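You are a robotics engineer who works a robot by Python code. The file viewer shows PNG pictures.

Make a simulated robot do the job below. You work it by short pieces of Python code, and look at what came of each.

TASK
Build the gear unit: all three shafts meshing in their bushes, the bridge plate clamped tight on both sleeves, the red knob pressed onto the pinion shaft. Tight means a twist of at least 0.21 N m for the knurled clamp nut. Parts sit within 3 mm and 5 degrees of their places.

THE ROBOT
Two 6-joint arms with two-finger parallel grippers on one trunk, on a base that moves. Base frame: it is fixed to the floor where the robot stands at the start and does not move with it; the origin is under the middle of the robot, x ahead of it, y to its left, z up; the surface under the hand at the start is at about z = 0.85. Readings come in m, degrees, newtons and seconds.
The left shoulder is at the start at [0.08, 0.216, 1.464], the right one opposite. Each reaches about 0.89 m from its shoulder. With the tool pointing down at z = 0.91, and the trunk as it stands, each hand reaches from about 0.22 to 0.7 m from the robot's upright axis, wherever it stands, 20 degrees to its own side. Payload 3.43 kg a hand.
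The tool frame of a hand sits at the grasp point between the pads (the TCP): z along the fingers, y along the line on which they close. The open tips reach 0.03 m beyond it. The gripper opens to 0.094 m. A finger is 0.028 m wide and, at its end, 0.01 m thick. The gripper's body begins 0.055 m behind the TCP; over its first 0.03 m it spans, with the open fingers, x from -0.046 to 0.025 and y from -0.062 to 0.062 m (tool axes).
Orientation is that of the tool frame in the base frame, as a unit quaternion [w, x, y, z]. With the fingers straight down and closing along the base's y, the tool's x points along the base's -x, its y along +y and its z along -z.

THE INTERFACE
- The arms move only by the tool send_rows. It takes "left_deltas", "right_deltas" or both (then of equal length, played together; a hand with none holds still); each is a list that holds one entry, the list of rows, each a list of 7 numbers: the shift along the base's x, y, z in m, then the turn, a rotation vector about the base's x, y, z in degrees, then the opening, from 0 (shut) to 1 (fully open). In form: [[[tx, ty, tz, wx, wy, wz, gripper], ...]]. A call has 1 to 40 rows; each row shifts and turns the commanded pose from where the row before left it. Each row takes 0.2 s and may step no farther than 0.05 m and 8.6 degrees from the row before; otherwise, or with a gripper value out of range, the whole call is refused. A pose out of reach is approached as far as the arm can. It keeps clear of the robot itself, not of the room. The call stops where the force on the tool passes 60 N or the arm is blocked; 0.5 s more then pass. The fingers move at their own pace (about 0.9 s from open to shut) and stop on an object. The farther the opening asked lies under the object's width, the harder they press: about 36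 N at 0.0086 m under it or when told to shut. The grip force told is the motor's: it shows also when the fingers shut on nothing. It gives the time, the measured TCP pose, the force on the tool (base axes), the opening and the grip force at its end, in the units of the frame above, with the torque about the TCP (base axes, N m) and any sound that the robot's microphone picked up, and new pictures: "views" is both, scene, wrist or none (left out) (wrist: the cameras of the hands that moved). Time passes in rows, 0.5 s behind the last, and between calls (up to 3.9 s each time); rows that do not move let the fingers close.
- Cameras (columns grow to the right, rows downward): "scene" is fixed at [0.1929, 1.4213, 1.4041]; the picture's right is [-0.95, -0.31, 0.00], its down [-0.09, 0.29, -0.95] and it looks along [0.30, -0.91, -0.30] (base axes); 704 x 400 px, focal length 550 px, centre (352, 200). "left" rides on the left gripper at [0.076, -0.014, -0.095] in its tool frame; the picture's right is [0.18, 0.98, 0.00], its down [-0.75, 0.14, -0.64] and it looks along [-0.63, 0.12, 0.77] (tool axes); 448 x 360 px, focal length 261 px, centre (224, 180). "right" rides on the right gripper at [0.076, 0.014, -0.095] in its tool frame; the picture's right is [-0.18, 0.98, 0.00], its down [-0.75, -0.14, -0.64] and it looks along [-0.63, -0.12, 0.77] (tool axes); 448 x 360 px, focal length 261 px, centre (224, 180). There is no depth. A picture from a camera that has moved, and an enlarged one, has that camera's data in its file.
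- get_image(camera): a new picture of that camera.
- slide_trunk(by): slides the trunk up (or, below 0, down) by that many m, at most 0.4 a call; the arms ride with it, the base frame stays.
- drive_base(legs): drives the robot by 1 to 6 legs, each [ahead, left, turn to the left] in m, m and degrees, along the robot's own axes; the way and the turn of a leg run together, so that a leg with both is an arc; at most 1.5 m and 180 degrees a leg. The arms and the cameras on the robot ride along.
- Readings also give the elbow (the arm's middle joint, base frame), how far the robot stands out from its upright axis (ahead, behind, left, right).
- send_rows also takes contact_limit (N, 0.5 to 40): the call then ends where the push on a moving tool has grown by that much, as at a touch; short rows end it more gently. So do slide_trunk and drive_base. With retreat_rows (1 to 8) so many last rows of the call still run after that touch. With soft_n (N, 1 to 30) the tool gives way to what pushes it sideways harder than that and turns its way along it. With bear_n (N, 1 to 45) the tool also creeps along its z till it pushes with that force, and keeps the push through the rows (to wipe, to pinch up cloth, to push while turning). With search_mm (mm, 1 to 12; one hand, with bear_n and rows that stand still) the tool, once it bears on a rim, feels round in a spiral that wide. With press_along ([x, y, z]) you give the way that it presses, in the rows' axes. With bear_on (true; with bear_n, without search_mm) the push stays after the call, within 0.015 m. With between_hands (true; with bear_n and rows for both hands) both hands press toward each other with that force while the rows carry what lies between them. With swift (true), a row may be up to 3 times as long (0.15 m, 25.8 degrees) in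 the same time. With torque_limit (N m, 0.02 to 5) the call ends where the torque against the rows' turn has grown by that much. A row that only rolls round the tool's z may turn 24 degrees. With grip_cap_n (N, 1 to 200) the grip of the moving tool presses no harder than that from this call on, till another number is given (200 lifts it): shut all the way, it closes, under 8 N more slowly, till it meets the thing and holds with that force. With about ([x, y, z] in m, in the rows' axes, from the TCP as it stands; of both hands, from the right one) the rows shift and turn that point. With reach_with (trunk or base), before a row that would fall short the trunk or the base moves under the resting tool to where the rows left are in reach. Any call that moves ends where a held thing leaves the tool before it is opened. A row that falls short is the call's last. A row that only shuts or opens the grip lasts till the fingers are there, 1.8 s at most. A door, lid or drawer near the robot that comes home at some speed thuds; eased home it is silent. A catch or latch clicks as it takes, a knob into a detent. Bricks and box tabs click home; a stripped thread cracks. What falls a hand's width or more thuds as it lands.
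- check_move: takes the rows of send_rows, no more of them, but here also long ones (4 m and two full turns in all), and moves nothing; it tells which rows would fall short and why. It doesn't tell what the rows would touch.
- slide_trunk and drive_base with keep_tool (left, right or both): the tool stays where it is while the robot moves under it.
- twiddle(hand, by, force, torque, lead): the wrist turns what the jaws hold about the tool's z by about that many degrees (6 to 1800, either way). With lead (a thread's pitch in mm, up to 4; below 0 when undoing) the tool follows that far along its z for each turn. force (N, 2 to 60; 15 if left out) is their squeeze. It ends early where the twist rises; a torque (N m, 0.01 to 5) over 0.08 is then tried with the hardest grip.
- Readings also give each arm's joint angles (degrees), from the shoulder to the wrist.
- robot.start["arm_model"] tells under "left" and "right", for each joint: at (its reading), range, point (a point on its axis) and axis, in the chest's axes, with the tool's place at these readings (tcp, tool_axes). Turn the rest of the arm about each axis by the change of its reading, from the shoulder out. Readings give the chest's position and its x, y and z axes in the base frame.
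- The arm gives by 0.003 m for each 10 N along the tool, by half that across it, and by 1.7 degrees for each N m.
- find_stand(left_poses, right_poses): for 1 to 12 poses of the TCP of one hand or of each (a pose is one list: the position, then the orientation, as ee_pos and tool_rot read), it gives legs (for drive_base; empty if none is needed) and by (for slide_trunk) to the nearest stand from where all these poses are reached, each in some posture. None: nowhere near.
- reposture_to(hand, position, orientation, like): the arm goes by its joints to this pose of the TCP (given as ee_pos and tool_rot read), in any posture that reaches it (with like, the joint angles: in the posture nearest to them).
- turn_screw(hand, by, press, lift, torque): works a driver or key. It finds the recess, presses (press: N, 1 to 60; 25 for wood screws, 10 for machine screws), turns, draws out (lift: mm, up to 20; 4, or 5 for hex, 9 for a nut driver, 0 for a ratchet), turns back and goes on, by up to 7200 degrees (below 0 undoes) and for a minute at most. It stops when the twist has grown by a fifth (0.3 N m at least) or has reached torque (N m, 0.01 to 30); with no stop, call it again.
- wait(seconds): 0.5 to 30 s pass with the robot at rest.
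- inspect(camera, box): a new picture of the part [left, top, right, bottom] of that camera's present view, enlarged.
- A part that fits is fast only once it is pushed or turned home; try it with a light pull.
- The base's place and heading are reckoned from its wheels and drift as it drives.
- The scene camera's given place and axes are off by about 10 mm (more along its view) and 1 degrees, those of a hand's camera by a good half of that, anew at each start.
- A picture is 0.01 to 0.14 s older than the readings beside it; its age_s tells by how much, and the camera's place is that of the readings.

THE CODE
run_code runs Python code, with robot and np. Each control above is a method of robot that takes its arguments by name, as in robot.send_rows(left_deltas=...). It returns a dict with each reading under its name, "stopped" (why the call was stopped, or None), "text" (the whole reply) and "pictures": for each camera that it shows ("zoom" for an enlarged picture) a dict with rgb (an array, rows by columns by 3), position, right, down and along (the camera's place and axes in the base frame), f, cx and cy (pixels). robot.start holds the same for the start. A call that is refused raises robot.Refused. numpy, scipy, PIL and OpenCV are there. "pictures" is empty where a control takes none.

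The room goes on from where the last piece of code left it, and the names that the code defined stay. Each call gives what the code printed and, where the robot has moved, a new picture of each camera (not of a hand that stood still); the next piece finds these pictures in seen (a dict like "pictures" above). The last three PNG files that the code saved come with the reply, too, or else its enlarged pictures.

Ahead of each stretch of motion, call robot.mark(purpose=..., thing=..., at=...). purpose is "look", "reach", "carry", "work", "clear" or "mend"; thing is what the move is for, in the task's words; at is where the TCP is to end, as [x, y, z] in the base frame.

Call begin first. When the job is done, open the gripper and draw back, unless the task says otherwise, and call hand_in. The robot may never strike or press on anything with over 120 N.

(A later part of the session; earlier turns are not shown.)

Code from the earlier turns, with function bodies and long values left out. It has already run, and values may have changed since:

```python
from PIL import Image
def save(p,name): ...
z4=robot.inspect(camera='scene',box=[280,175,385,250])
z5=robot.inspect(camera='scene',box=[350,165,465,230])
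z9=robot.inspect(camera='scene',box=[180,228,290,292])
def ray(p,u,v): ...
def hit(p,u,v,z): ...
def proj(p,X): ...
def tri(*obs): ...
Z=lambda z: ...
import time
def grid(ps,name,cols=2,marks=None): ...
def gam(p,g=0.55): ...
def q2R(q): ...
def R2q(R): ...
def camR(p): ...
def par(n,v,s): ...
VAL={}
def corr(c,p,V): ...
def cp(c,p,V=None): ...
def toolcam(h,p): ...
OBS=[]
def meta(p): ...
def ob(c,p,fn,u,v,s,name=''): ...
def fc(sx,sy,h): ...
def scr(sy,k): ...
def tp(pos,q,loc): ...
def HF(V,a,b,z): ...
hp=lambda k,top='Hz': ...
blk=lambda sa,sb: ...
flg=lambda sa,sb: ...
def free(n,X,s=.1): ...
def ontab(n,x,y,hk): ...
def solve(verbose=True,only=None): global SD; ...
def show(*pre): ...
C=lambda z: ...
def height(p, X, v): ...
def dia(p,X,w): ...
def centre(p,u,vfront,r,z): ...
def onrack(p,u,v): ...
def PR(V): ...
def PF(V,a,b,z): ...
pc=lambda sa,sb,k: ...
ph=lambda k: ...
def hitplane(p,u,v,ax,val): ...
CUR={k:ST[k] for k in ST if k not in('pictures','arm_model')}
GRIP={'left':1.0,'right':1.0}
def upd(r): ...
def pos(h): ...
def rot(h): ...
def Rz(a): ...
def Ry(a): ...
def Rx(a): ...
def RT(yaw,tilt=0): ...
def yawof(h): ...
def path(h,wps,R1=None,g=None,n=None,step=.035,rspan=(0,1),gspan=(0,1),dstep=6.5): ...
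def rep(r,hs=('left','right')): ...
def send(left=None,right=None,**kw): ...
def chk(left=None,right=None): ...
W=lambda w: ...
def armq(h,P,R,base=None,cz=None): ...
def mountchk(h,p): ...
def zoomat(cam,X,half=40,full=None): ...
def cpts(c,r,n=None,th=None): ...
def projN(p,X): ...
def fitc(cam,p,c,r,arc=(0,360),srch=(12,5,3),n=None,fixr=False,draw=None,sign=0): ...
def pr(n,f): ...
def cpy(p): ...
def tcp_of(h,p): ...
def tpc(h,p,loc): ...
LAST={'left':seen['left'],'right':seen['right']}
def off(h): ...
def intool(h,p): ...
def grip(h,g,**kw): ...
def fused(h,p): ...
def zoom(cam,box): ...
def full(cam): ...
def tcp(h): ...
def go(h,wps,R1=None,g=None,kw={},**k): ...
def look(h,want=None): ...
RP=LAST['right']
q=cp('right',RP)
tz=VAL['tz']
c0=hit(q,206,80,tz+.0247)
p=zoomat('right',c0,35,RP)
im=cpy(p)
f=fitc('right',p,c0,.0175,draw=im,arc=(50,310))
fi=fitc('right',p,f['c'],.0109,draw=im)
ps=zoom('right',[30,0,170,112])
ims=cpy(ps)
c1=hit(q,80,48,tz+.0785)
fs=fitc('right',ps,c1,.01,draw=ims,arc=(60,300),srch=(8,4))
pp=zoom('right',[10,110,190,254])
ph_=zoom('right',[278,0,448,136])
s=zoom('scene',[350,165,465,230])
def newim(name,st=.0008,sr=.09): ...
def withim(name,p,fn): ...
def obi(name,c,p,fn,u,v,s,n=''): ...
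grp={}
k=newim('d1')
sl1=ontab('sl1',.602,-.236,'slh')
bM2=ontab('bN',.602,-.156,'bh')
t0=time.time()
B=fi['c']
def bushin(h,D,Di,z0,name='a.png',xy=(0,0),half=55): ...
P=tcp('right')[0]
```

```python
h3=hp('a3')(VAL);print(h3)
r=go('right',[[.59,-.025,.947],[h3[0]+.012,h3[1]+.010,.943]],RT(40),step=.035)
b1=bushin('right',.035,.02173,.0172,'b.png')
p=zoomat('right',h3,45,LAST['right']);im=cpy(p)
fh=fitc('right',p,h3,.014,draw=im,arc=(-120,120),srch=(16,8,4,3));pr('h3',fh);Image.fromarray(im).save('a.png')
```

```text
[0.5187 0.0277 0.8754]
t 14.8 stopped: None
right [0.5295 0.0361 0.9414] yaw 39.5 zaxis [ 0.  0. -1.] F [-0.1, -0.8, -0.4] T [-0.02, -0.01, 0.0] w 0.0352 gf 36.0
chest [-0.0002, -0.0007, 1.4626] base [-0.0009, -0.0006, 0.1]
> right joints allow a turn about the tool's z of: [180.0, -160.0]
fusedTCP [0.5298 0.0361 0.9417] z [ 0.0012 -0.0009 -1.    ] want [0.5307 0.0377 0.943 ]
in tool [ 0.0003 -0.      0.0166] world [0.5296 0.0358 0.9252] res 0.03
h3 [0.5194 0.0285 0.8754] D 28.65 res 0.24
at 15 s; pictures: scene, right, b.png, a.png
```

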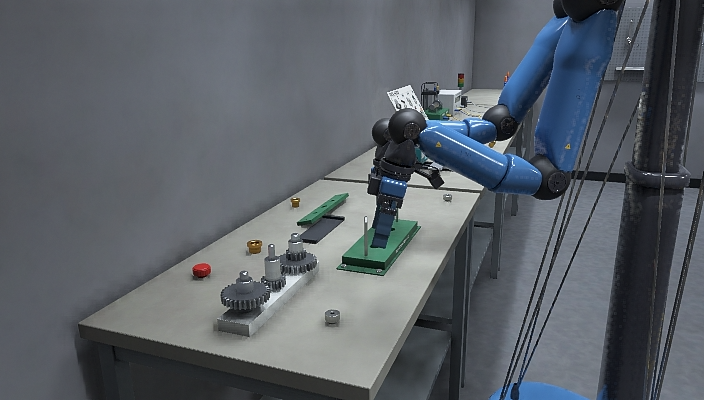

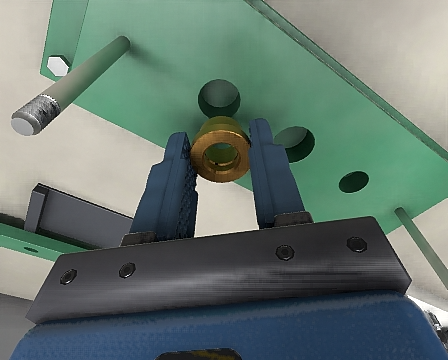

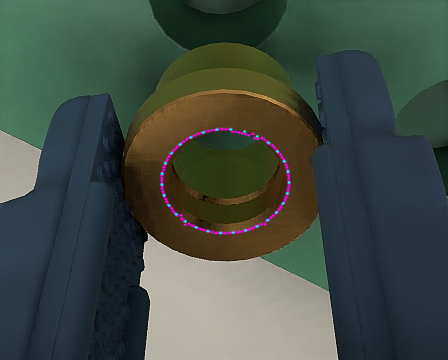

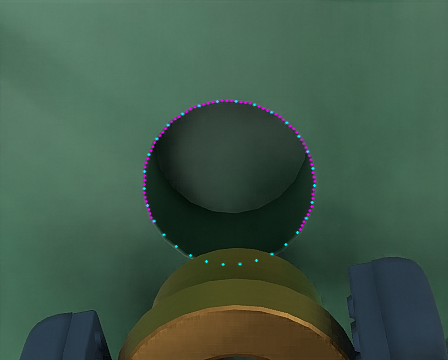

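```python
k=newim('d2');obi(k,'right',p,hp('a3'),*fh['uv'],1,'h3');ims=[]
for nm,key,rr_,arc,top in(('h2','a2',.0163,[(-170,20)],'Hz'),('h1','a1',.0123,(0,360),'Hz'),('stud2','s2',.003,(0,360),'Sz')):
    X=hp(key,top)(VAL);pz=zoomat('right',X,30,LAST['right']);im=cpy(pz)
    f=fitc('right',pz,X,rr_,draw=im,arc=arc,srch=(16,8,4,3));pr(nm,f);print(X);ims.append({'rgb':im});globals()['f_'+nm]=f
P,Rt=tcp('right');cb=P+Rt@(b1+[0,0,.0245]);pz=zoomat('right',cb,40,LAST['right']);im=cpy(pz)
fb=fitc('right',pz,cb,.0135,draw=im,arc=(-65,65),srch=(12,6,3));pr('bottom',fb);print(Rt.T@(fb['c']-P));ims.append({'rgb':im})
grid(ims,'a.png')
```

```text
h2 [0.5239 0.0944 0.8754] D 33.02 res 0.31
[0.5228 0.0936 0.8754]
h1 [0.5281 0.1638 0.8754] D 24.74 res 0.29
[0.5272 0.1626 0.8754]
stud2 [ 0.5153 -0.0377  0.9761] D 5.91 res 0.30
[ 0.5145 -0.0377  0.9761]
bottom [0.5295 0.0358 0.9007] D 27.65 res 0.01
[0.0004 0.     0.0411]
at 15 s; pictures: a.png
```

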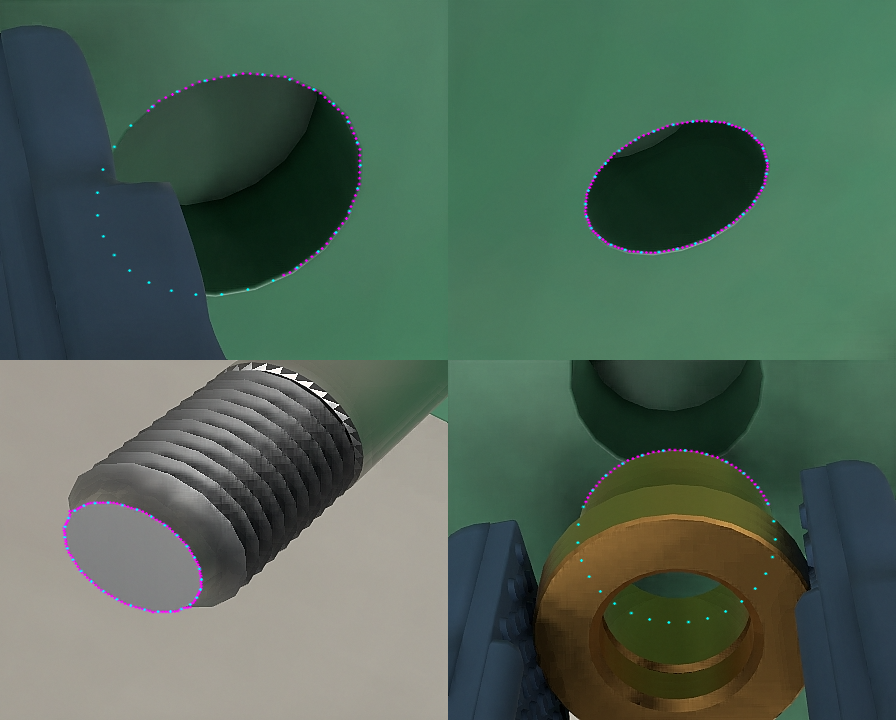

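```python
for f,key,top in((f_h2,'a2','Hz'),(f_h1,'a1','Hz'),(f_stud2,'s2','Sz')): obi('d2','right',f['p'],hp(key,top),*f['uv'],1.5,key)
def rel(h,d,n=3,g=None,rv=(0,0,0),kw={},ease=True):
    t=np.arange(n+1)/n;e=0.5*t+0.5*(3*t*t-2*t**3) if ease else t
    g=GRIP[h] if g is None else g
    rows=[list(map(float,np.r_[np.array(d)*(e[i+1]-e[i]),np.array(rv)*(e[i+1]-e[i]),g])) for i in range(n)]
    r=send(**{h:rows},**kw);look(h);return r
d=fh['c']-fb['c']+[0,0,.004];print(d)
r=rel('right',d,4)
def gap(h,hole,rh,cb_tool,rb,arc_h=(-60,60),arc_b=(-65,65),half=40,name='a.png',sh=(6,3,2)):
    P,Rt=tcp(h);cb=P+Rt@np.array(cb_tool);pz=zoomat(h,(cb+hole)/2,half,LAST[h]);im=cpy(pz)
    a=fitc(h,pz,hole,rh,draw=im,arc=arc_h,srch=sh,fixr=True);b=fitc(h,pz,cb,rb,draw=im,arc=arc_b,srch=(3,2),fixr=True)
    pr('hole',a);pr('part',b);print('delta',a['c']-b['c']);Image.fromarray(im).resize((896,720),Image.BICUBIC).save(name);return a['c']-b['c']
dd=gap('right',fh['c'],.014325,[.0004,0,.0411],.013825)
```

```text
[-0.0101 -0.0072 -0.0213]
t 16.0 stopped: None
right [0.5199 0.0285 0.9216] yaw 39.7 zaxis [ 0.  0. -1.] F [0.5, 0.5, -1.4] T [0.0, 0.0, 0.01] w 0.0352 gf 36.2
chest [-0.0001, -0.0007, 1.4626] base [-0.0009, -0.0006, 0.1]
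> right joints allow a turn about the tool's z of: [180.0, -160.0]
fusedTCP [0.5198 0.028  0.9221] z [ 0.001  -0.0006 -1.    ] want None
hole [0.5189 0.0287 0.8754] D 28.65 res 0.29
part [0.5195 0.0277 0.881 ] D 27.65 res 0.03
delta [-0.0006  0.0009 -0.0056]
at 16 s; pictures: scene, right, a.png
```

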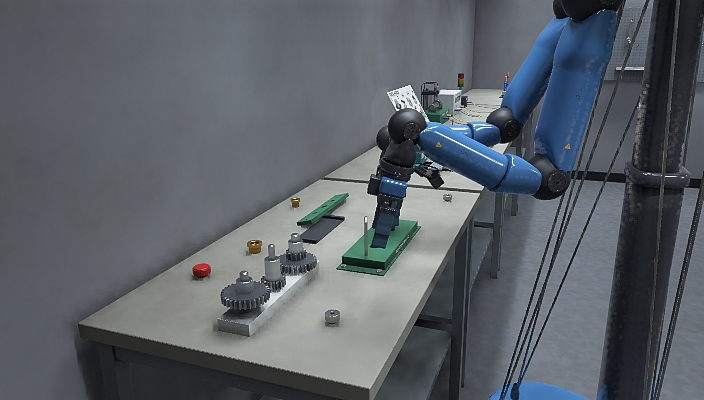

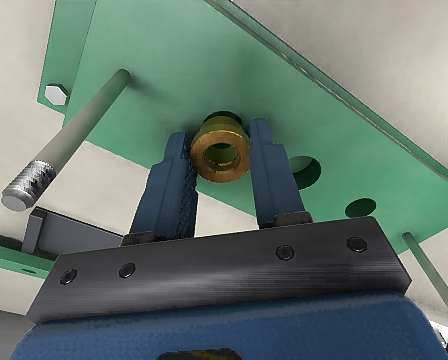

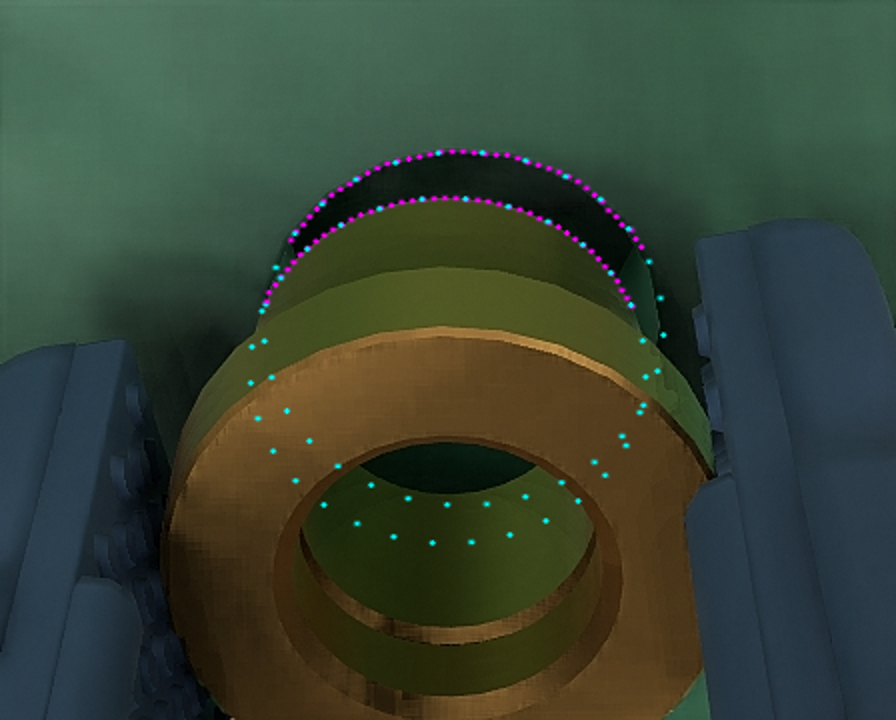

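```python
def rows(ds,g): return [list(map(float,np.r_[d,np.zeros(6-len(d)),g])) for d in ds]
r=send(right=rows([[-.0005,.0008,-.002]]+[[0,0,-.0027]]*5,0),contact_limit=6);look('right')
b=bushin('right',.035,.02173,.0166,'a.png')
```

```text
t 17.4 stopped: stopped in row 5 (right hand): the force on the tool changed by as much as was asked; the commanded pose now lies on the row's line, as far along as the tool got
right [0.5193 0.0285 0.916 ] yaw 39.6 zaxis [-0.0024 -0.0051 -1.    ] F [-0.9, -1.1, -1.3] T [-0.03, 0.01, 0.02] w 0.0352 gf 36.5
chest [0.0001, -0.0008, 1.4625] base [-0.0009, -0.0006, 0.1]
> right joints allow a turn about the tool's z of: [180.0, -160.0]
> stopped in row 5 (right hand): the force on the tool changed by as much as was asked; the commanded pose now lies on the row's line, as far along as the tool got
fusedTCP [0.5196 0.0298 0.916 ] z [-0.0028 -0.0049 -1.    ] want None
in tool [ 0.0001 -0.      0.0168] world [0.5195 0.0296 0.8991] res 0.21
at 17 s; pictures: scene, right, a.png
```

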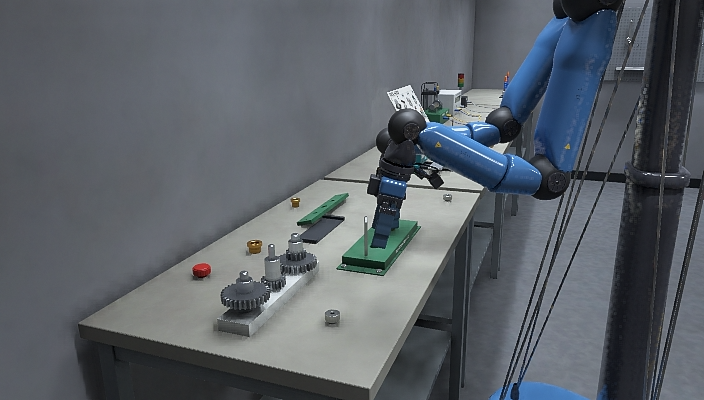

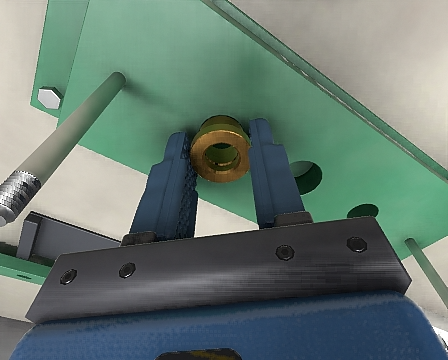

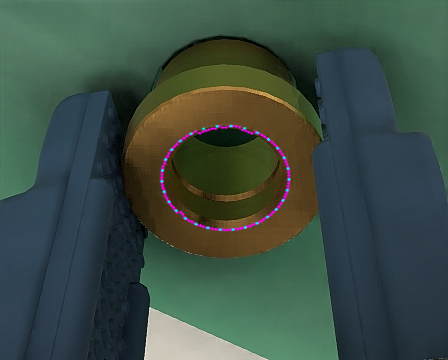

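```python
pz=zoom('right',[185,100,260,160]);Image.fromarray(gam(pz,.5)['rgb']).resize((896,720),Image.BICUBIC).save('b.png')
dd=gap('right',hp('a3')(VAL)+[.0005,.001,0],.014325,[.0004,0,.0411],.013825,half=30,sh=(4,2))
```

```text
hole [0.519  0.0291 0.8754] D 28.65 res 0.38
part [0.5192 0.0294 0.8749] D 27.65 res 0.21
delta [-0.0002 -0.0003  0.0005]
at 17 s; pictures: b.png, a.png
```

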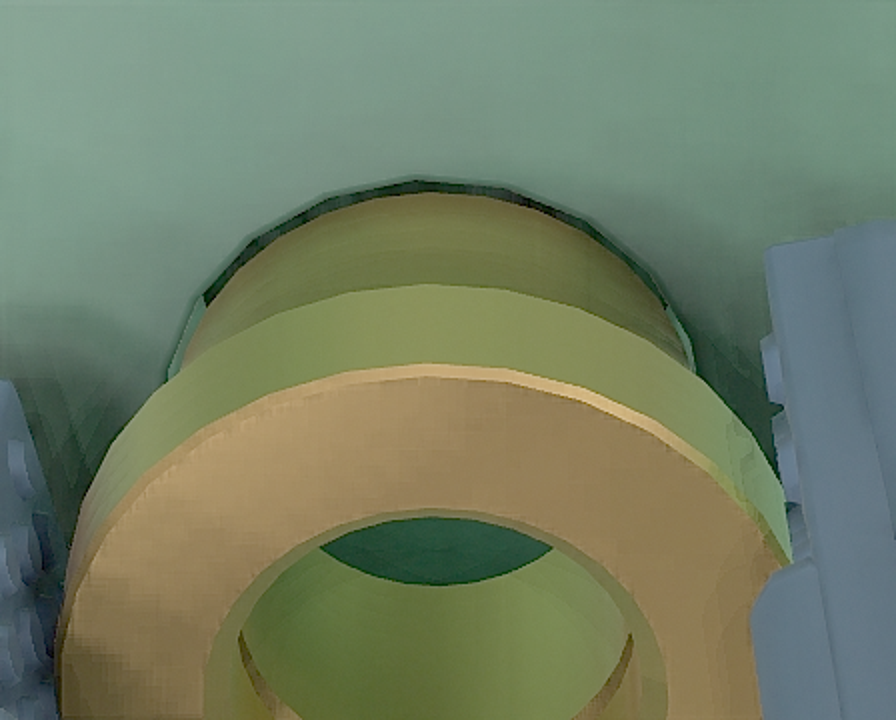

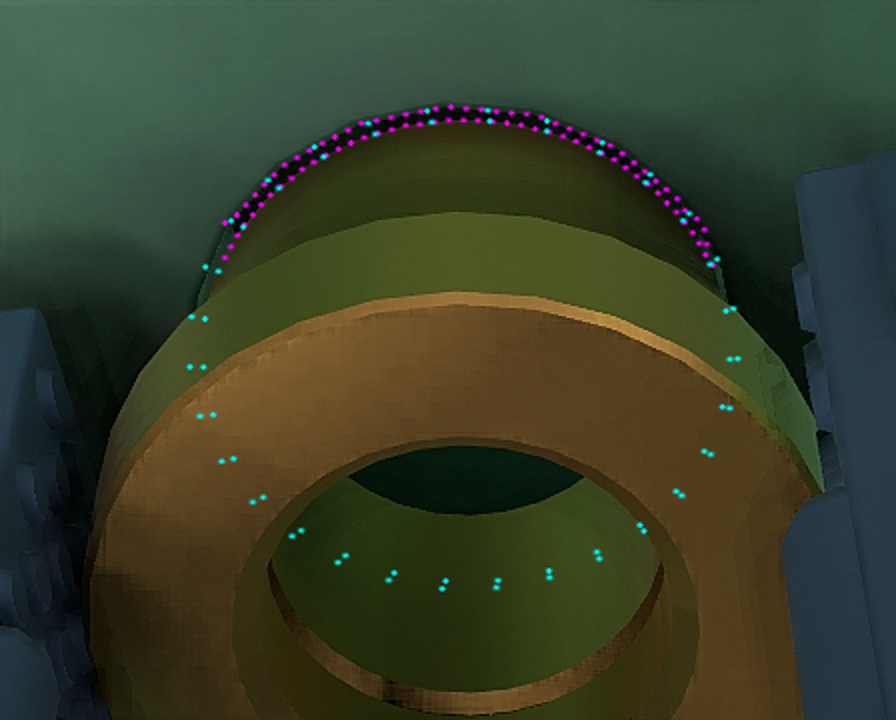

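```python
r=send(right=rows([[-.0003,-.0004,.0002],[0,0,-.001]]+[[0,0,-.0022]]*4,0),contact_limit=8);look('right')
b=bushin('right',.035,.02173,.0166,'a.png')
```

```text
t 19.0 stopped: None
right [0.5192 0.0297 0.9075] yaw 39.6 zaxis [-0.0043 -0.0058 -1.    ] F [0.0, 0.8, -0.4] T [0.0, 0.01, -0.02] w 0.0352 gf 35.7
chest [0.0001, -0.0007, 1.4626] base [-0.0009, -0.0006, 0.1]
> right joints allow a turn about the tool's z of: [180.0, -160.0]
fusedTCP [0.5193 0.0288 0.907 ] z [-0.0037 -0.0044 -1.    ] want None
in tool [ 0.0001 -0.      0.0169] world [0.5192 0.0287 0.8901] res 0.20
at 19 s; pictures: scene, right, a.png
```

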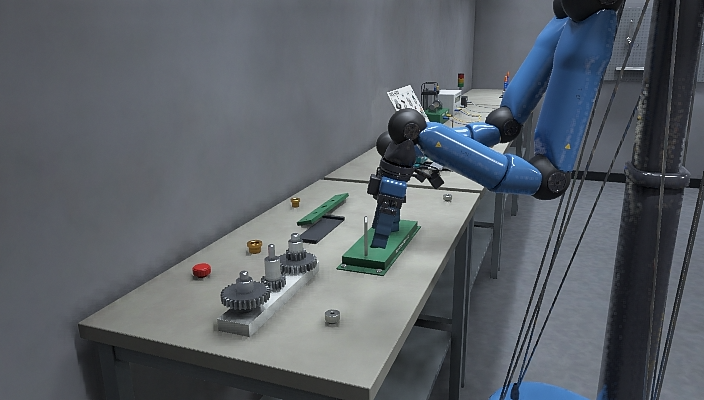

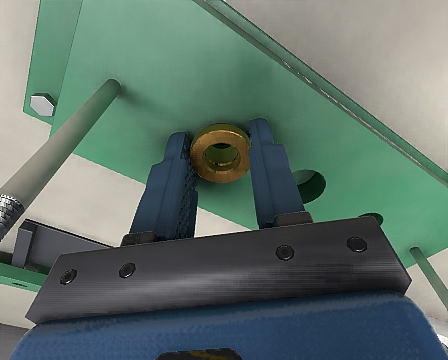

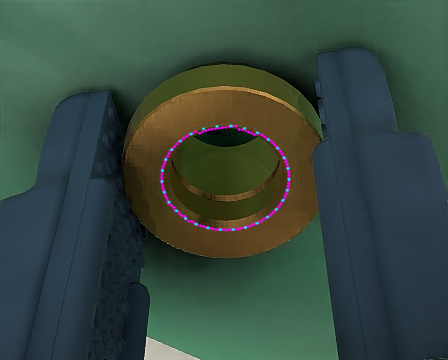

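```python
robot.mark(purpose='clear',thing='middle-sized bush',at=[.519,.029,.907])
r=grip('right',W(.056));look('right')
b=bushin('right',.035,.02173,.0245,'a.png')
```

```text
t 19.7 stopped: None
right [0.5192 0.029  0.9076] yaw 39.6 zaxis [-0.0043 -0.0058 -1.    ] F [0.6, 0.2, -0.2] T [0.0, 0.04, 0.03] w 0.0559 gf 0.1
chest [0.0, -0.0007, 1.4626] base [-0.0009, -0.0006, 0.1]
> right joints allow a turn about the tool's z of: [180.0, -160.0]
fusedTCP [0.5194 0.0287 0.9078] z [-0.0024 -0.005  -1.    ] want None
in tool [ 0.0003 -0.      0.0246] world [0.5191 0.0284 0.8831] res 0.23
at 20 s; pictures: scene, right, a.png
```

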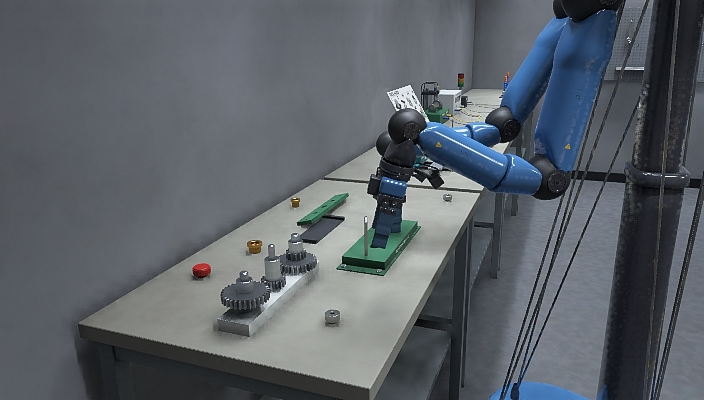

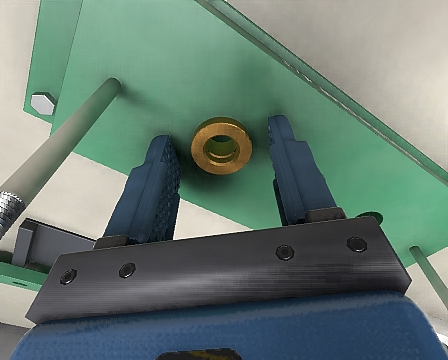

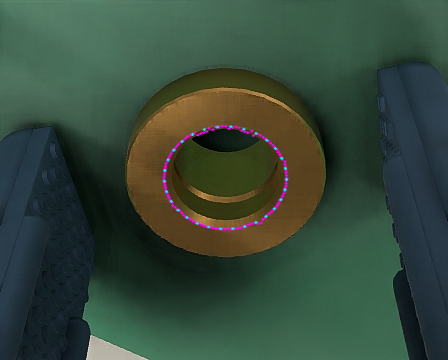

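```python
bushM_w=np.array([.5191,.0284,.8828])
robot.mark(purpose='clear',thing='middle-sized bush',at=[.615,.03,.985])
r=go('right',[[.521,.029,.935],[.56,.035,.972],[.615,.03,.985]],RT(15),W(.056),n=7,rspan=(.3,1))
A_=(.08,.09,35)
print(armq('right',tcp('right')[0],rot('right'),base=A_))
def leg(tx,ty,th):
    b=CUR['robot x, y, heading'];dth=th-b[2];d=Rz(-b[2]-dth/2)[:2,:2]@np.array([tx-b[0],ty-b[1]])
    h=np.radians(dth)/2;d=d/(np.sin(h)/h if abs(h)>1e-6 else 1);return [float(d[0]),float(d[1]),float(dth)]
print(leg(*A_))
robot.mark(purpose='reach',thing='small bush',at=[.886,-.17,.894])
r=upd(robot.drive_base(legs=[leg(*A_)],keep_tool='right'));rep(r);look('right');look('left')
```

```text
t 21.7 stopped: None
right [0.6137 0.0286 0.9848] yaw 15.1 zaxis [-0.002  -0.0003 -1.    ] F [-0.6, 0.0, 0.2] T [0.0, -0.02, -0.02] w 0.0559 gf 0.0
chest [-0.0001, -0.0007, 1.4626] base [-0.0009, -0.0006, 0.1]
> right joints allow a turn about the tool's z of: [160.0, -180.0]
fusedTCP [0.6138 0.0292 0.9844] z [-0.0021 -0.0011 -1.    ] want [0.615 0.03  0.985]
{'r': np.float64(0.351), 'D': np.float64(0.445), 'pitch': 112.8, 'elbow_z': np.float64(1.101)}
[0.10608622817166521, 0.06295730912917005, 34.9]
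t 27.4 stopped: None
left [0.2342 0.6701 1.0195] yaw 50.0 zaxis [ 0.1535  0.1875 -0.9702] F [-0.2, 0.7, 0.2] T [-0.01, 0.02, -0.04] w 0.094 gf 0.1
right [0.6187 0.032  0.9843] yaw 15.1 zaxis [ 0.004   0.0005 -1.    ] F [0.7, -1.4, 0.2] T [-0.04, 0.02, -0.03] w 0.0559 gf 0.0
chest [0.0869, 0.0932, 1.4628] base [0.0872, 0.0946, 35.0]
fusedTCP [0.6184 0.0316 0.9837] z [ 0.0042 -0.     -1.    ] want None
fusedTCP [0.2346 0.6704 1.0195] z [ 0.1528  0.1868 -0.9704] want None
at 27 s; pictures: scene, right, left
```

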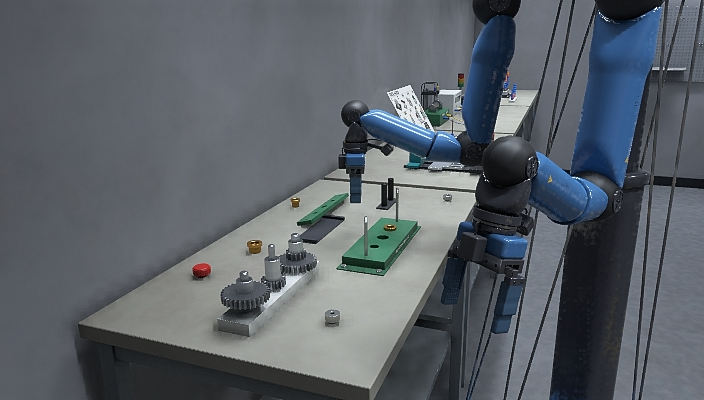

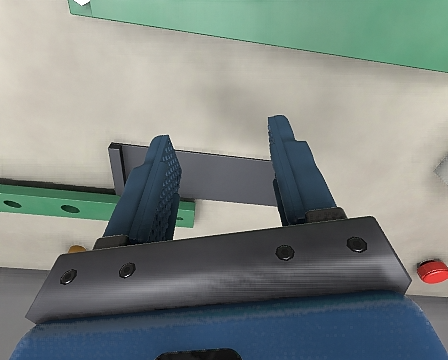

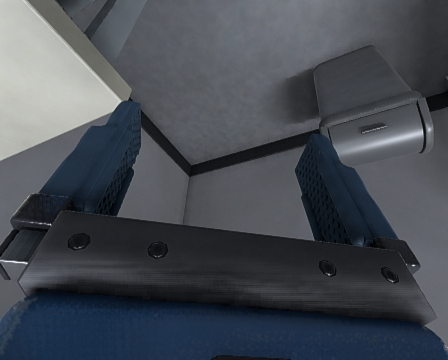

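```python
q=cp('right',LAST['right'])
for n,fn,u,v in [('plate 1,1',pc(1,1,0),194.5,226.5),('flange',flg(-1,1),69.5,14),('a2',ph('a2'),70,208.5),('a3',ph('a3'),12,204)]:
    X=fn(VAL);print(n,proj(q,X),hit(q,u,v,X[2])-X)
bS=centre(C(z4),155,174,.012,VAL['tz']);bL=centre(C(z9),477,161,.016,VAL['tz']);print(bS,bL)
T=[bS[0]-.012,bS[1]+.003,.995]
print(armq('right',T,RT(0)),armq('right',T,RT(0),cz=1.33),armq('right',[bS[0],bS[1],.894],RT(0),cz=1.33))
chk(right=path('right',[T],RT(0),W(.056)))
```

```text
plate 1,1 [191.9985 227.5222] [-0.0024  0.0033  0.    ]
flange [65.6755  8.6683] [0.0033 0.0018 0.    ]
a2 [ 67.697  208.3957] [-0.      0.0027  0.    ]
a3 [  8.9489 203.2114] [0.0011 0.003  0.    ]
[ 0.8873 -0.1687  0.8506] [0.8375 0.2206 0.8506]
{'r': np.float64(0.612), 'D': np.float64(0.666), 'pitch': 87.3, 'elbow_z': np.float64(1.252)} {'r': np.float64(0.612), 'D': np.float64(0.626), 'pitch': 110.1, 'elbow_z': np.float64(1.126)} {'r': np.float64(0.624), 'D': np.float64(0.666), 'pitch': 90.4, 'elbow_z': np.float64(1.134)}
every row is in reach
at 27 s; pictures: scene
```

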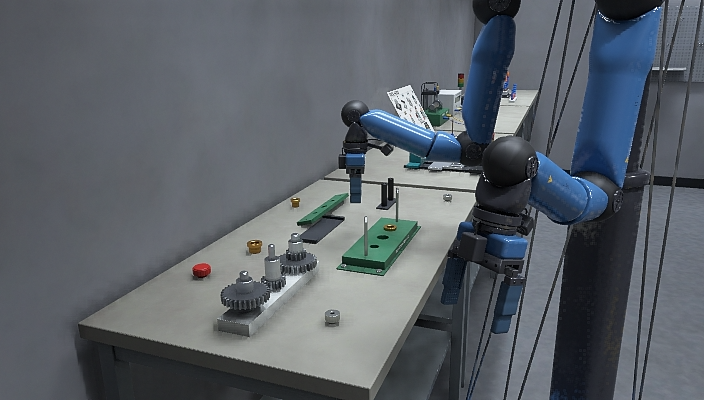

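```python
r=go('right',[[.875,-.163,.995]],RT(0),W(.056))
r=upd(robot.slide_trunk(by=-.135,keep_tool='right'));rep(r);look('right')
tz=VAL['tz'];c0=np.array([bS[0],bS[1]+.003,tz+.0247]);p=zoomat('right',c0,35,LAST['right']);im=cpy(p)
fS=fitc('right',p,c0,.0155,draw=im,arc=(50,310),srch=(20,10,5,3));pr('S outer',fS)
fSi=fitc('right',p,fS['c'],.009,draw=im);pr('S inner',fSi);Image.fromarray(im).save('a.png')
```

```text
t 30.4 stopped: None
right [ 0.8738 -0.1622  0.9963] yaw 0.1 zaxis [ 0.    -0.004 -1.   ] F [-0.4, 0.1, 1.1] T [0.03, -0.01, -0.01] w 0.0559 gf 0.1
chest [0.0868, 0.0932, 1.4628] base [0.0871, 0.0946, 35.0]
> right joints allow a turn about the tool's z of: [180.0, -160.0]
fusedTCP [ 0.8742 -0.1622  0.9961] z [-0.0011 -0.0045 -1.    ] want [ 0.875 -0.163  0.995]
t 33.0 stopped: None
left [0.2342 0.67   0.8856] yaw 50.0 zaxis [ 0.1535  0.1875 -0.9702] F [0.1, -0.4, 0.3] T [-0.03, 0.01, 0.01] w 0.094 gf 0.0
right [ 0.8742 -0.1617  0.9965] yaw 0.1 zaxis [ 0.    -0.004 -1.   ] F [-0.5, -0.3, 0.0] T [-0.01, -0.03, 0.02] w 0.0559 gf 0.1
chest [0.0861, 0.094, 1.3276] base [0.0871, 0.0946, 35.0]
fusedTCP [ 0.8746 -0.1618  0.9963] z [-0.0007 -0.0047 -1.    ] want None
S outer [ 0.8889 -0.1687  0.8753] D 31.05 res 0.49
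S inner [ 0.8888 -0.1687  0.8753] D 18.77 res 0.02
at 33 s; pictures: scene, right, left, a.png
```

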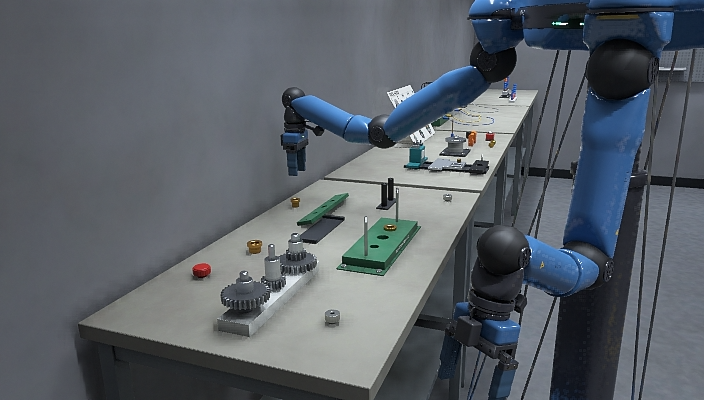

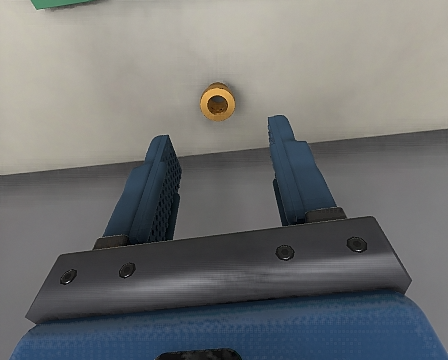

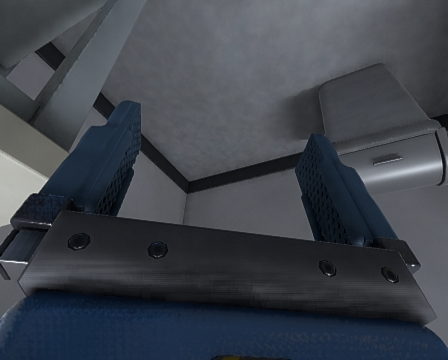

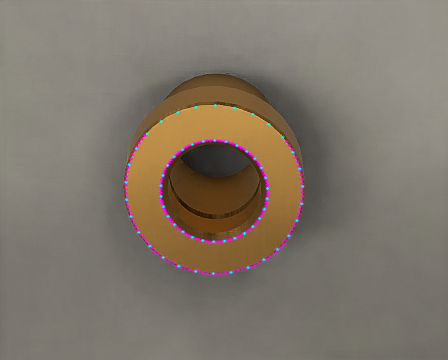

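```python
B=fSi['c']
r=go('right',[[B[0],B[1],.925],[B[0],B[1],.8932]],RT(0),n=7)
b=bushin('right',.031,.01875,.018)
if abs(b[0])<.003 and abs(b[1])<.003 and .014<b[2]<.0195:
    r=grip('right',0);look('right');b=bushin('right',.031,.01875,.018,'b.png')
```

```text
t 34.8 stopped: None
right [ 0.8901 -0.1682  0.8935] yaw -0.0 zaxis [ 0.004  0.    -1.   ] F [0.1, -0.1, 0.1] T [0.0, -0.02, -0.03] w 0.0559 gf 0.1
chest [0.0861, 0.094, 1.3276] base [0.0872, 0.0946, 35.0]
> right joints allow a turn about the tool's z of: [180.0, -160.0]
fusedTCP [ 0.889  -0.1684  0.8934] z [ 0.0036 -0.0002 -1.    ] want [ 0.8888 -0.1687  0.8932]
in tool [-0.0099 -0.0026  0.0316] world [ 0.899  -0.171   0.8618] res 0.63
at 35 s; pictures: scene, right, a.png
```

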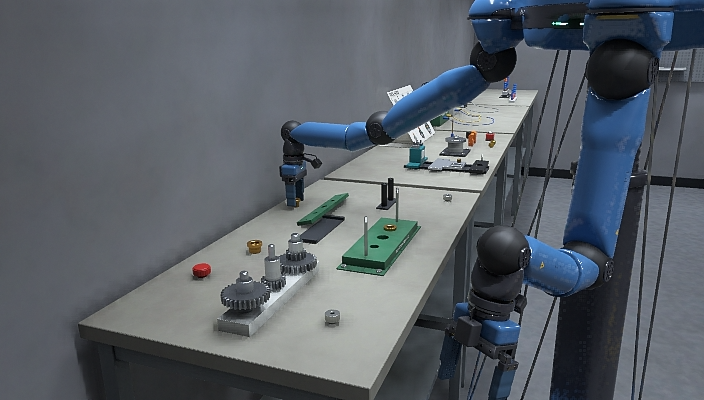

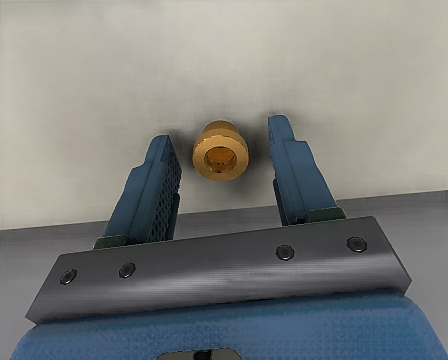

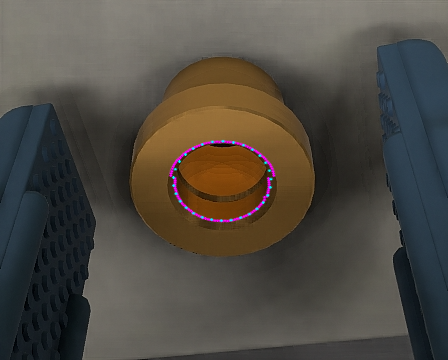

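```python
def bushin(h,D,Di,z0,name='a.png',xy=(0,0),half=55):
    P,Rt=tcp(h);c0=P+Rt@np.array([xy[0],xy[1],z0]);p=zoomat(h,c0,half,LAST[h]);im=cpy(p)
    fo=fitc(h,p,c0,D/2,srch=(10,5),arc=(95,265),fixr=True)
    f=fitc(h,p,fo['c'],Di/2,srch=(4,3,2),draw=im);o=cp(h,p)['position']
    c=o+(f['c']-o)*Di/(2*f['r'])
    Image.fromarray(im).save(name)
    P,Rt=tcp_of(h,p);print('in tool',Rt.T@(c-P),'world',c,'res %.2f'%f['res']);return Rt.T@(c-P)
b=bushin('right',.031,.01875,.018)
if abs(b[0])<.003 and abs(b[1])<.003 and .014<b[2]<.0195:
    r=grip('right',0);look('right');b=bushin('right',.031,.01875,.018,'b.png')
```

```text
in tool [-0.0005 -0.0007  0.0166] world [ 0.8895 -0.1692  0.8768] res 0.03
t 35.5 stopped: None
right [ 0.8903 -0.1684  0.8937] yaw -0.0 zaxis [ 0.004  0.    -1.   ] F [0.2, 0.0, 0.9] T [-0.04, 0.06, 0.01] w 0.0307 gf 36.1
chest [0.0857, 0.094, 1.3276] base [0.0871, 0.0946, 35.0]
> right joints allow a turn about the tool's z of: [180.0, -160.0]
fusedTCP [ 0.8891 -0.1686  0.8936] z [ 0.0036 -0.0002 -1.    ] want None
in tool [-0.0003  0.      0.017 ] world [ 0.8895 -0.1686  0.8766] res 0.23
at 36 s; pictures: scene, right, a.png, b.png
```

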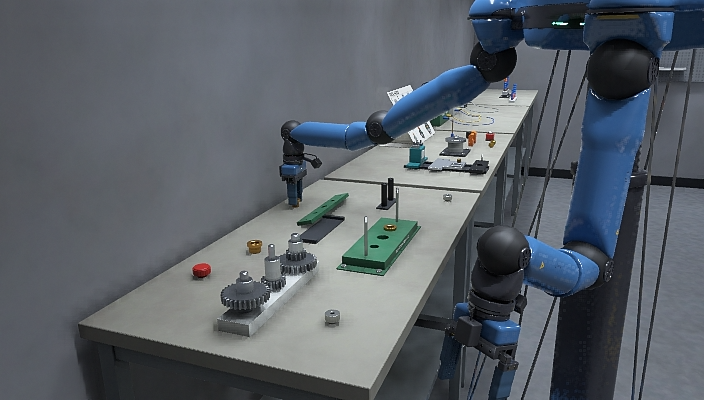

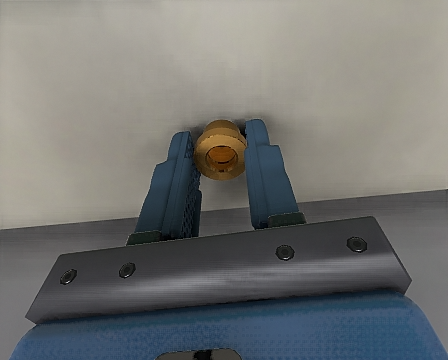

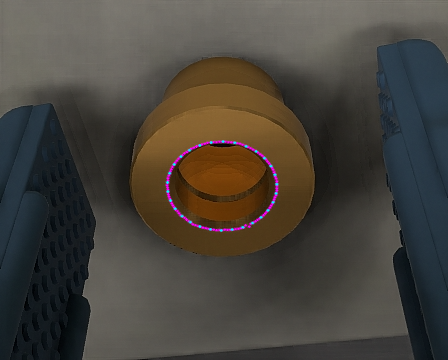

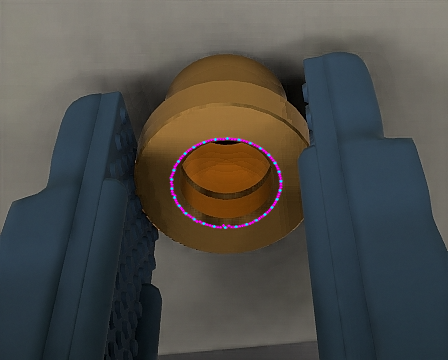

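```python
robot.mark(purpose='carry',thing='small bush',at=[.530,.165,.906])
r=upd(robot.slide_trunk(by=.095));rep(r,['right']);look('right')
if CUR['right_width']>.025:
    r=go('right',[[.63,.115,.952],[.543,.165,.941]],RT(0),step=.038)
    b1=bushin('right',.031,.01875,.017,'b.png')
    h1=hp('a1')(VAL)+[.003,.002,0];p=zoomat('right',h1,45,LAST['right']);im=cpy(p)
    fh=fitc('right',p,h1,.0123,draw=im,arc=(-120,120),srch=(25,12,6,3));pr('h1',fh)
    P,Rt=tcp('right');cb=P+Rt@(b1+[0,0,.0245]);pz=zoomat('right',cb,40,LAST['right']);im2=cpy(pz)
    fb=fitc('right',pz,cb,.0118,draw=im2,arc=(-65,65),srch=(8,4,3));pr('bottom',fb);cbt=Rt.T@(fb['c']-P);print(cbt)
    grid([{'rgb':im},{'rgb':im2}],'a.png')
```

```text
t 37.2 stopped: None
right [ 0.888  -0.1675  0.9861] yaw -0.0 zaxis [ 0.002  0.    -1.   ] F [-0.1, -0.6, -0.5] T [-0.01, -0.01, 0.0] w 0.0307 gf 35.3
chest [0.0873, 0.0948, 1.4232] base [0.0871, 0.0946, 35.0]
fusedTCP [ 0.888  -0.1677  0.987 ] z [ 0.0019 -0.0003 -1.    ] want None
t 40.9 stopped: None
right [0.5439 0.1658 0.9422] yaw -0.0 zaxis [-0.004  0.002 -1.   ] F [-1.3, -0.6, -0.3] T [0.02, 0.01, 0.02] w 0.0307 gf 35.9
chest [0.0857, 0.0941, 1.4239] base [0.0871, 0.0946, 35.0]
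> right joints allow a turn about the tool's z of: [130.0, -210.0]
fusedTCP [0.5439 0.1657 0.9423] z [-0.0044  0.0026 -1.    ] want [0.543 0.165 0.941]
in tool [-0.0006 -0.      0.0173] world [0.5444 0.1657 0.925 ] res 0.07
h1 [0.5296 0.1649 0.8754] D 24.67 res 0.25
bottom [0.5442 0.1658 0.9005] D 23.85 res 0.02
[-0.0005 -0.      0.0418]
at 41 s; pictures: scene, right, left, b.png, a.png
```

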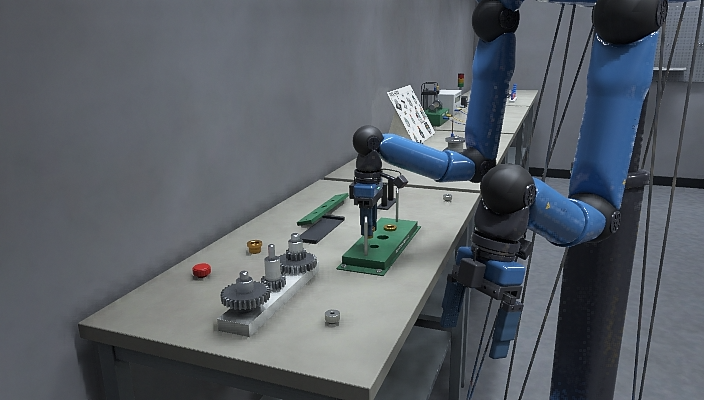

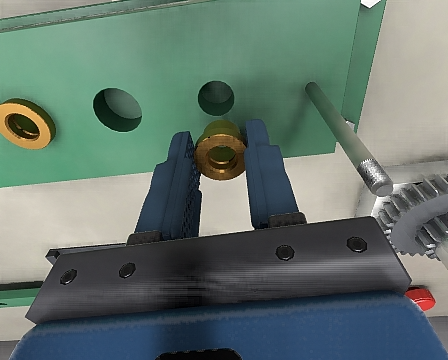

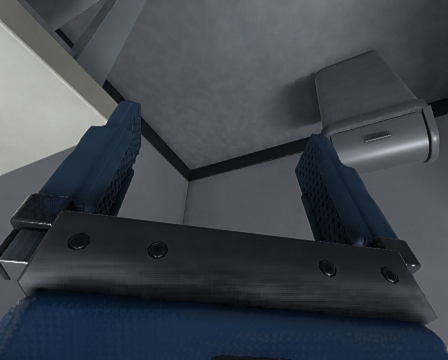

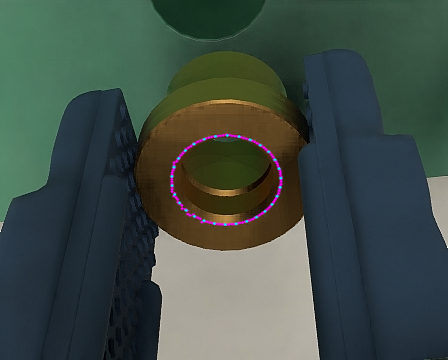

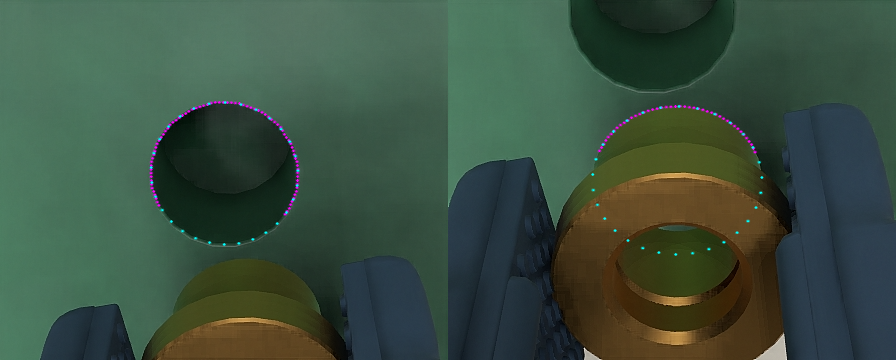

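```python
H2w=None
pz=zoomat('right',hp('a2')(VAL)+[.002,.002,0],35,LAST['right']);f2=fitc('right',pz,hp('a2')(VAL)+[.002,.002,0],.0163,srch=(16,8,4,3));pr('h2',f2)
r=rel('right',fh['c']-fb['c']+[0,0,.002],4)
dd=gap('right',fh['c'],fh['r'],cbt,fb['r'],half=30,sh=(7,4,2))
```

```text
h2 [0.5254 0.0963 0.8754] D 32.65 res 0.53
t 42.2 stopped: None
right [0.5277 0.1614 0.9198] yaw -0.0 zaxis [-0.004  0.002 -1.   ] F [0.9, -0.4, -0.8] T [-0.01, -0.02, 0.03] w 0.0307 gf 36.4
chest [0.0859, 0.094, 1.4239] base [0.0871, 0.0946, 35.0]
> right joints allow a turn about the tool's z of: [130.0, -210.0]
fusedTCP [0.5279 0.1617 0.92  ] z [-0.0042  0.0015 -1.    ] want None
hole [0.5289 0.1643 0.8754] D 24.67 res 0.53
part [0.5282 0.1617 0.8781] D 23.85 res 0.05
delta [ 0.0007  0.0026 -0.0028]
at 42 s; pictures: scene, right, a.png
```

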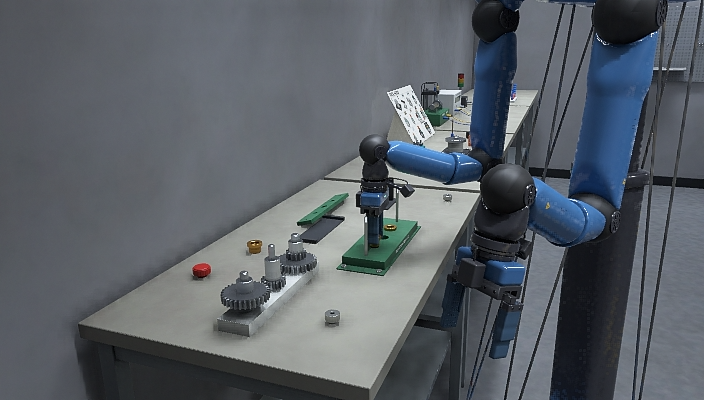

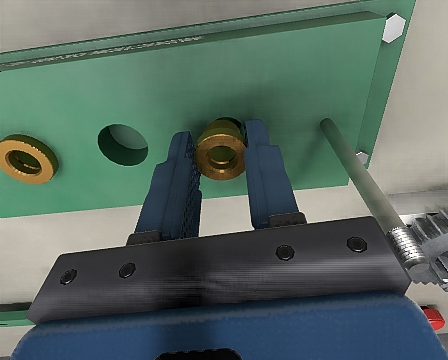

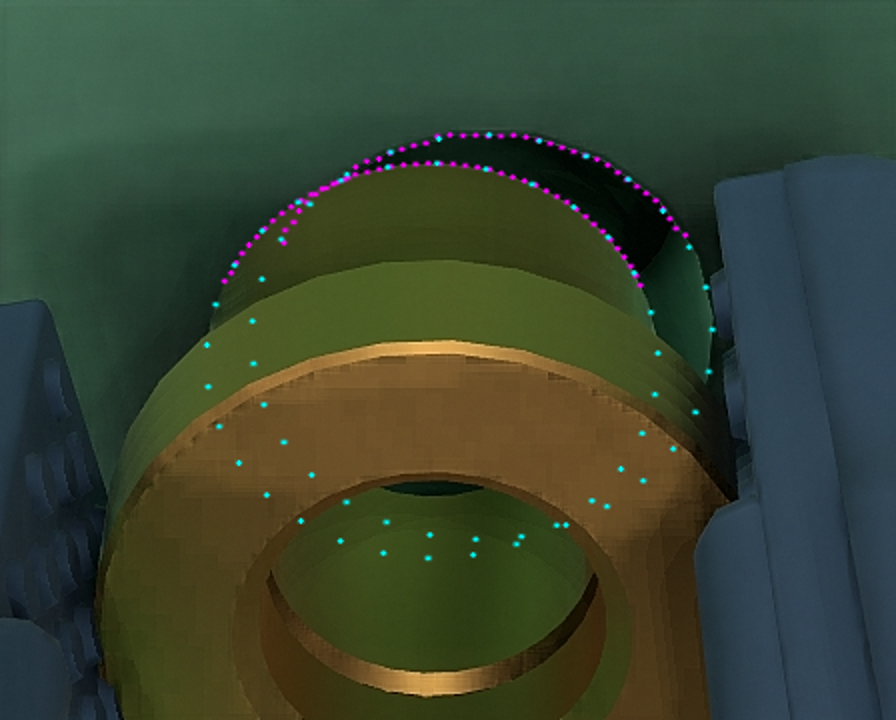

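```python
r=rel('right',[dd[0],dd[1],-.001],2)
dd=gap('right',fh['c']+[-.0005,-.0005,0],fh['r'],cbt,fb['r'],half=30,sh=(5,3,2))
```

```text
t 42.9 stopped: None
right [0.529  0.1655 0.9189] yaw -0.0 zaxis [-0.004  0.002 -1.   ] F [-0.6, 0.3, -0.2] T [0.0, -0.02, 0.0] w 0.0307 gf 36.4
chest [0.0859, 0.0941, 1.4239] base [0.0872, 0.0946, 35.0]
> right joints allow a turn about the tool's z of: [130.0, -210.0]
fusedTCP [0.5295 0.1652 0.9181] z [-0.0053  0.0013 -1.    ] want None
hole [0.5299 0.1645 0.8754] D 24.67 res 0.53
part [0.5298 0.1652 0.8763] D 23.85 res 0.20
delta [ 0.0001 -0.0007 -0.0009]
at 43 s; pictures: scene, right, a.png
```

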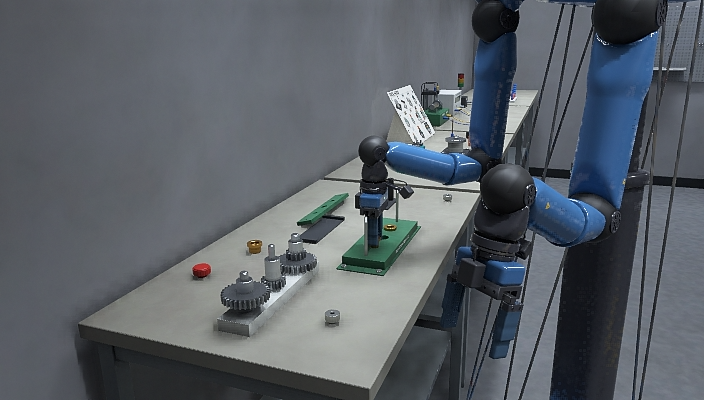

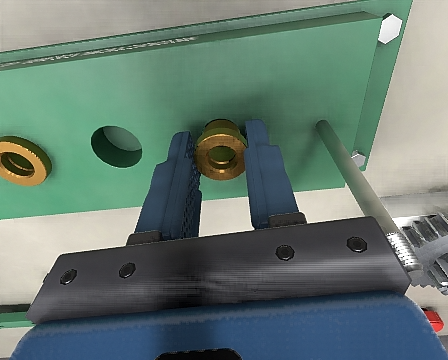

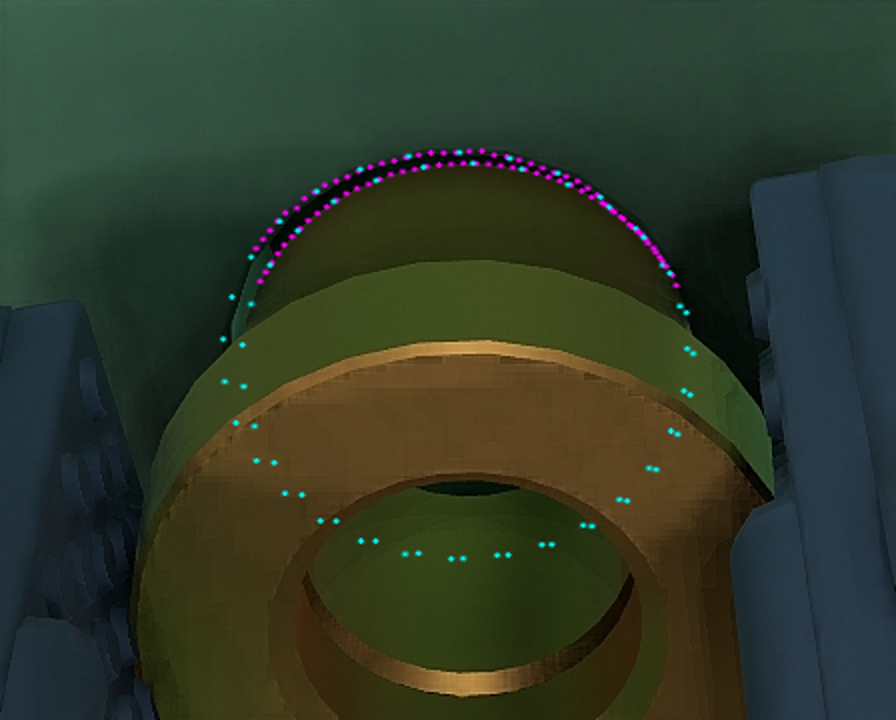

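```python
r=send(right=rows([[.0002,-.0007,0],[0,0,-.0012]]+[[0,0,-.0025]]*4,0),contact_limit=8);look('right')
pz=zoom('right',[185,100,260,160]);Image.fromarray(gam(pz,.5)['rgb']).resize((896,720),Image.BICUBIC).save('b.png')
```

```text
t 44.6 stopped: None
right [0.5285 0.1656 0.9072] yaw 0.1 zaxis [-0.004 -0.    -1.   ] F [1.7, -3.2, 0.1] T [-0.12, -0.01, -0.02] w 0.0307 gf 36.5
chest [0.0868, 0.0945, 1.4241] base [0.0872, 0.0946, 35.0]
> right joints allow a turn about the tool's z of: [130.0, -210.0]
fusedTCP [0.5282 0.1649 0.9073] z [-0.0039 -0.0007 -1.    ] want None
at 45 s; pictures: scene, right, b.png
```

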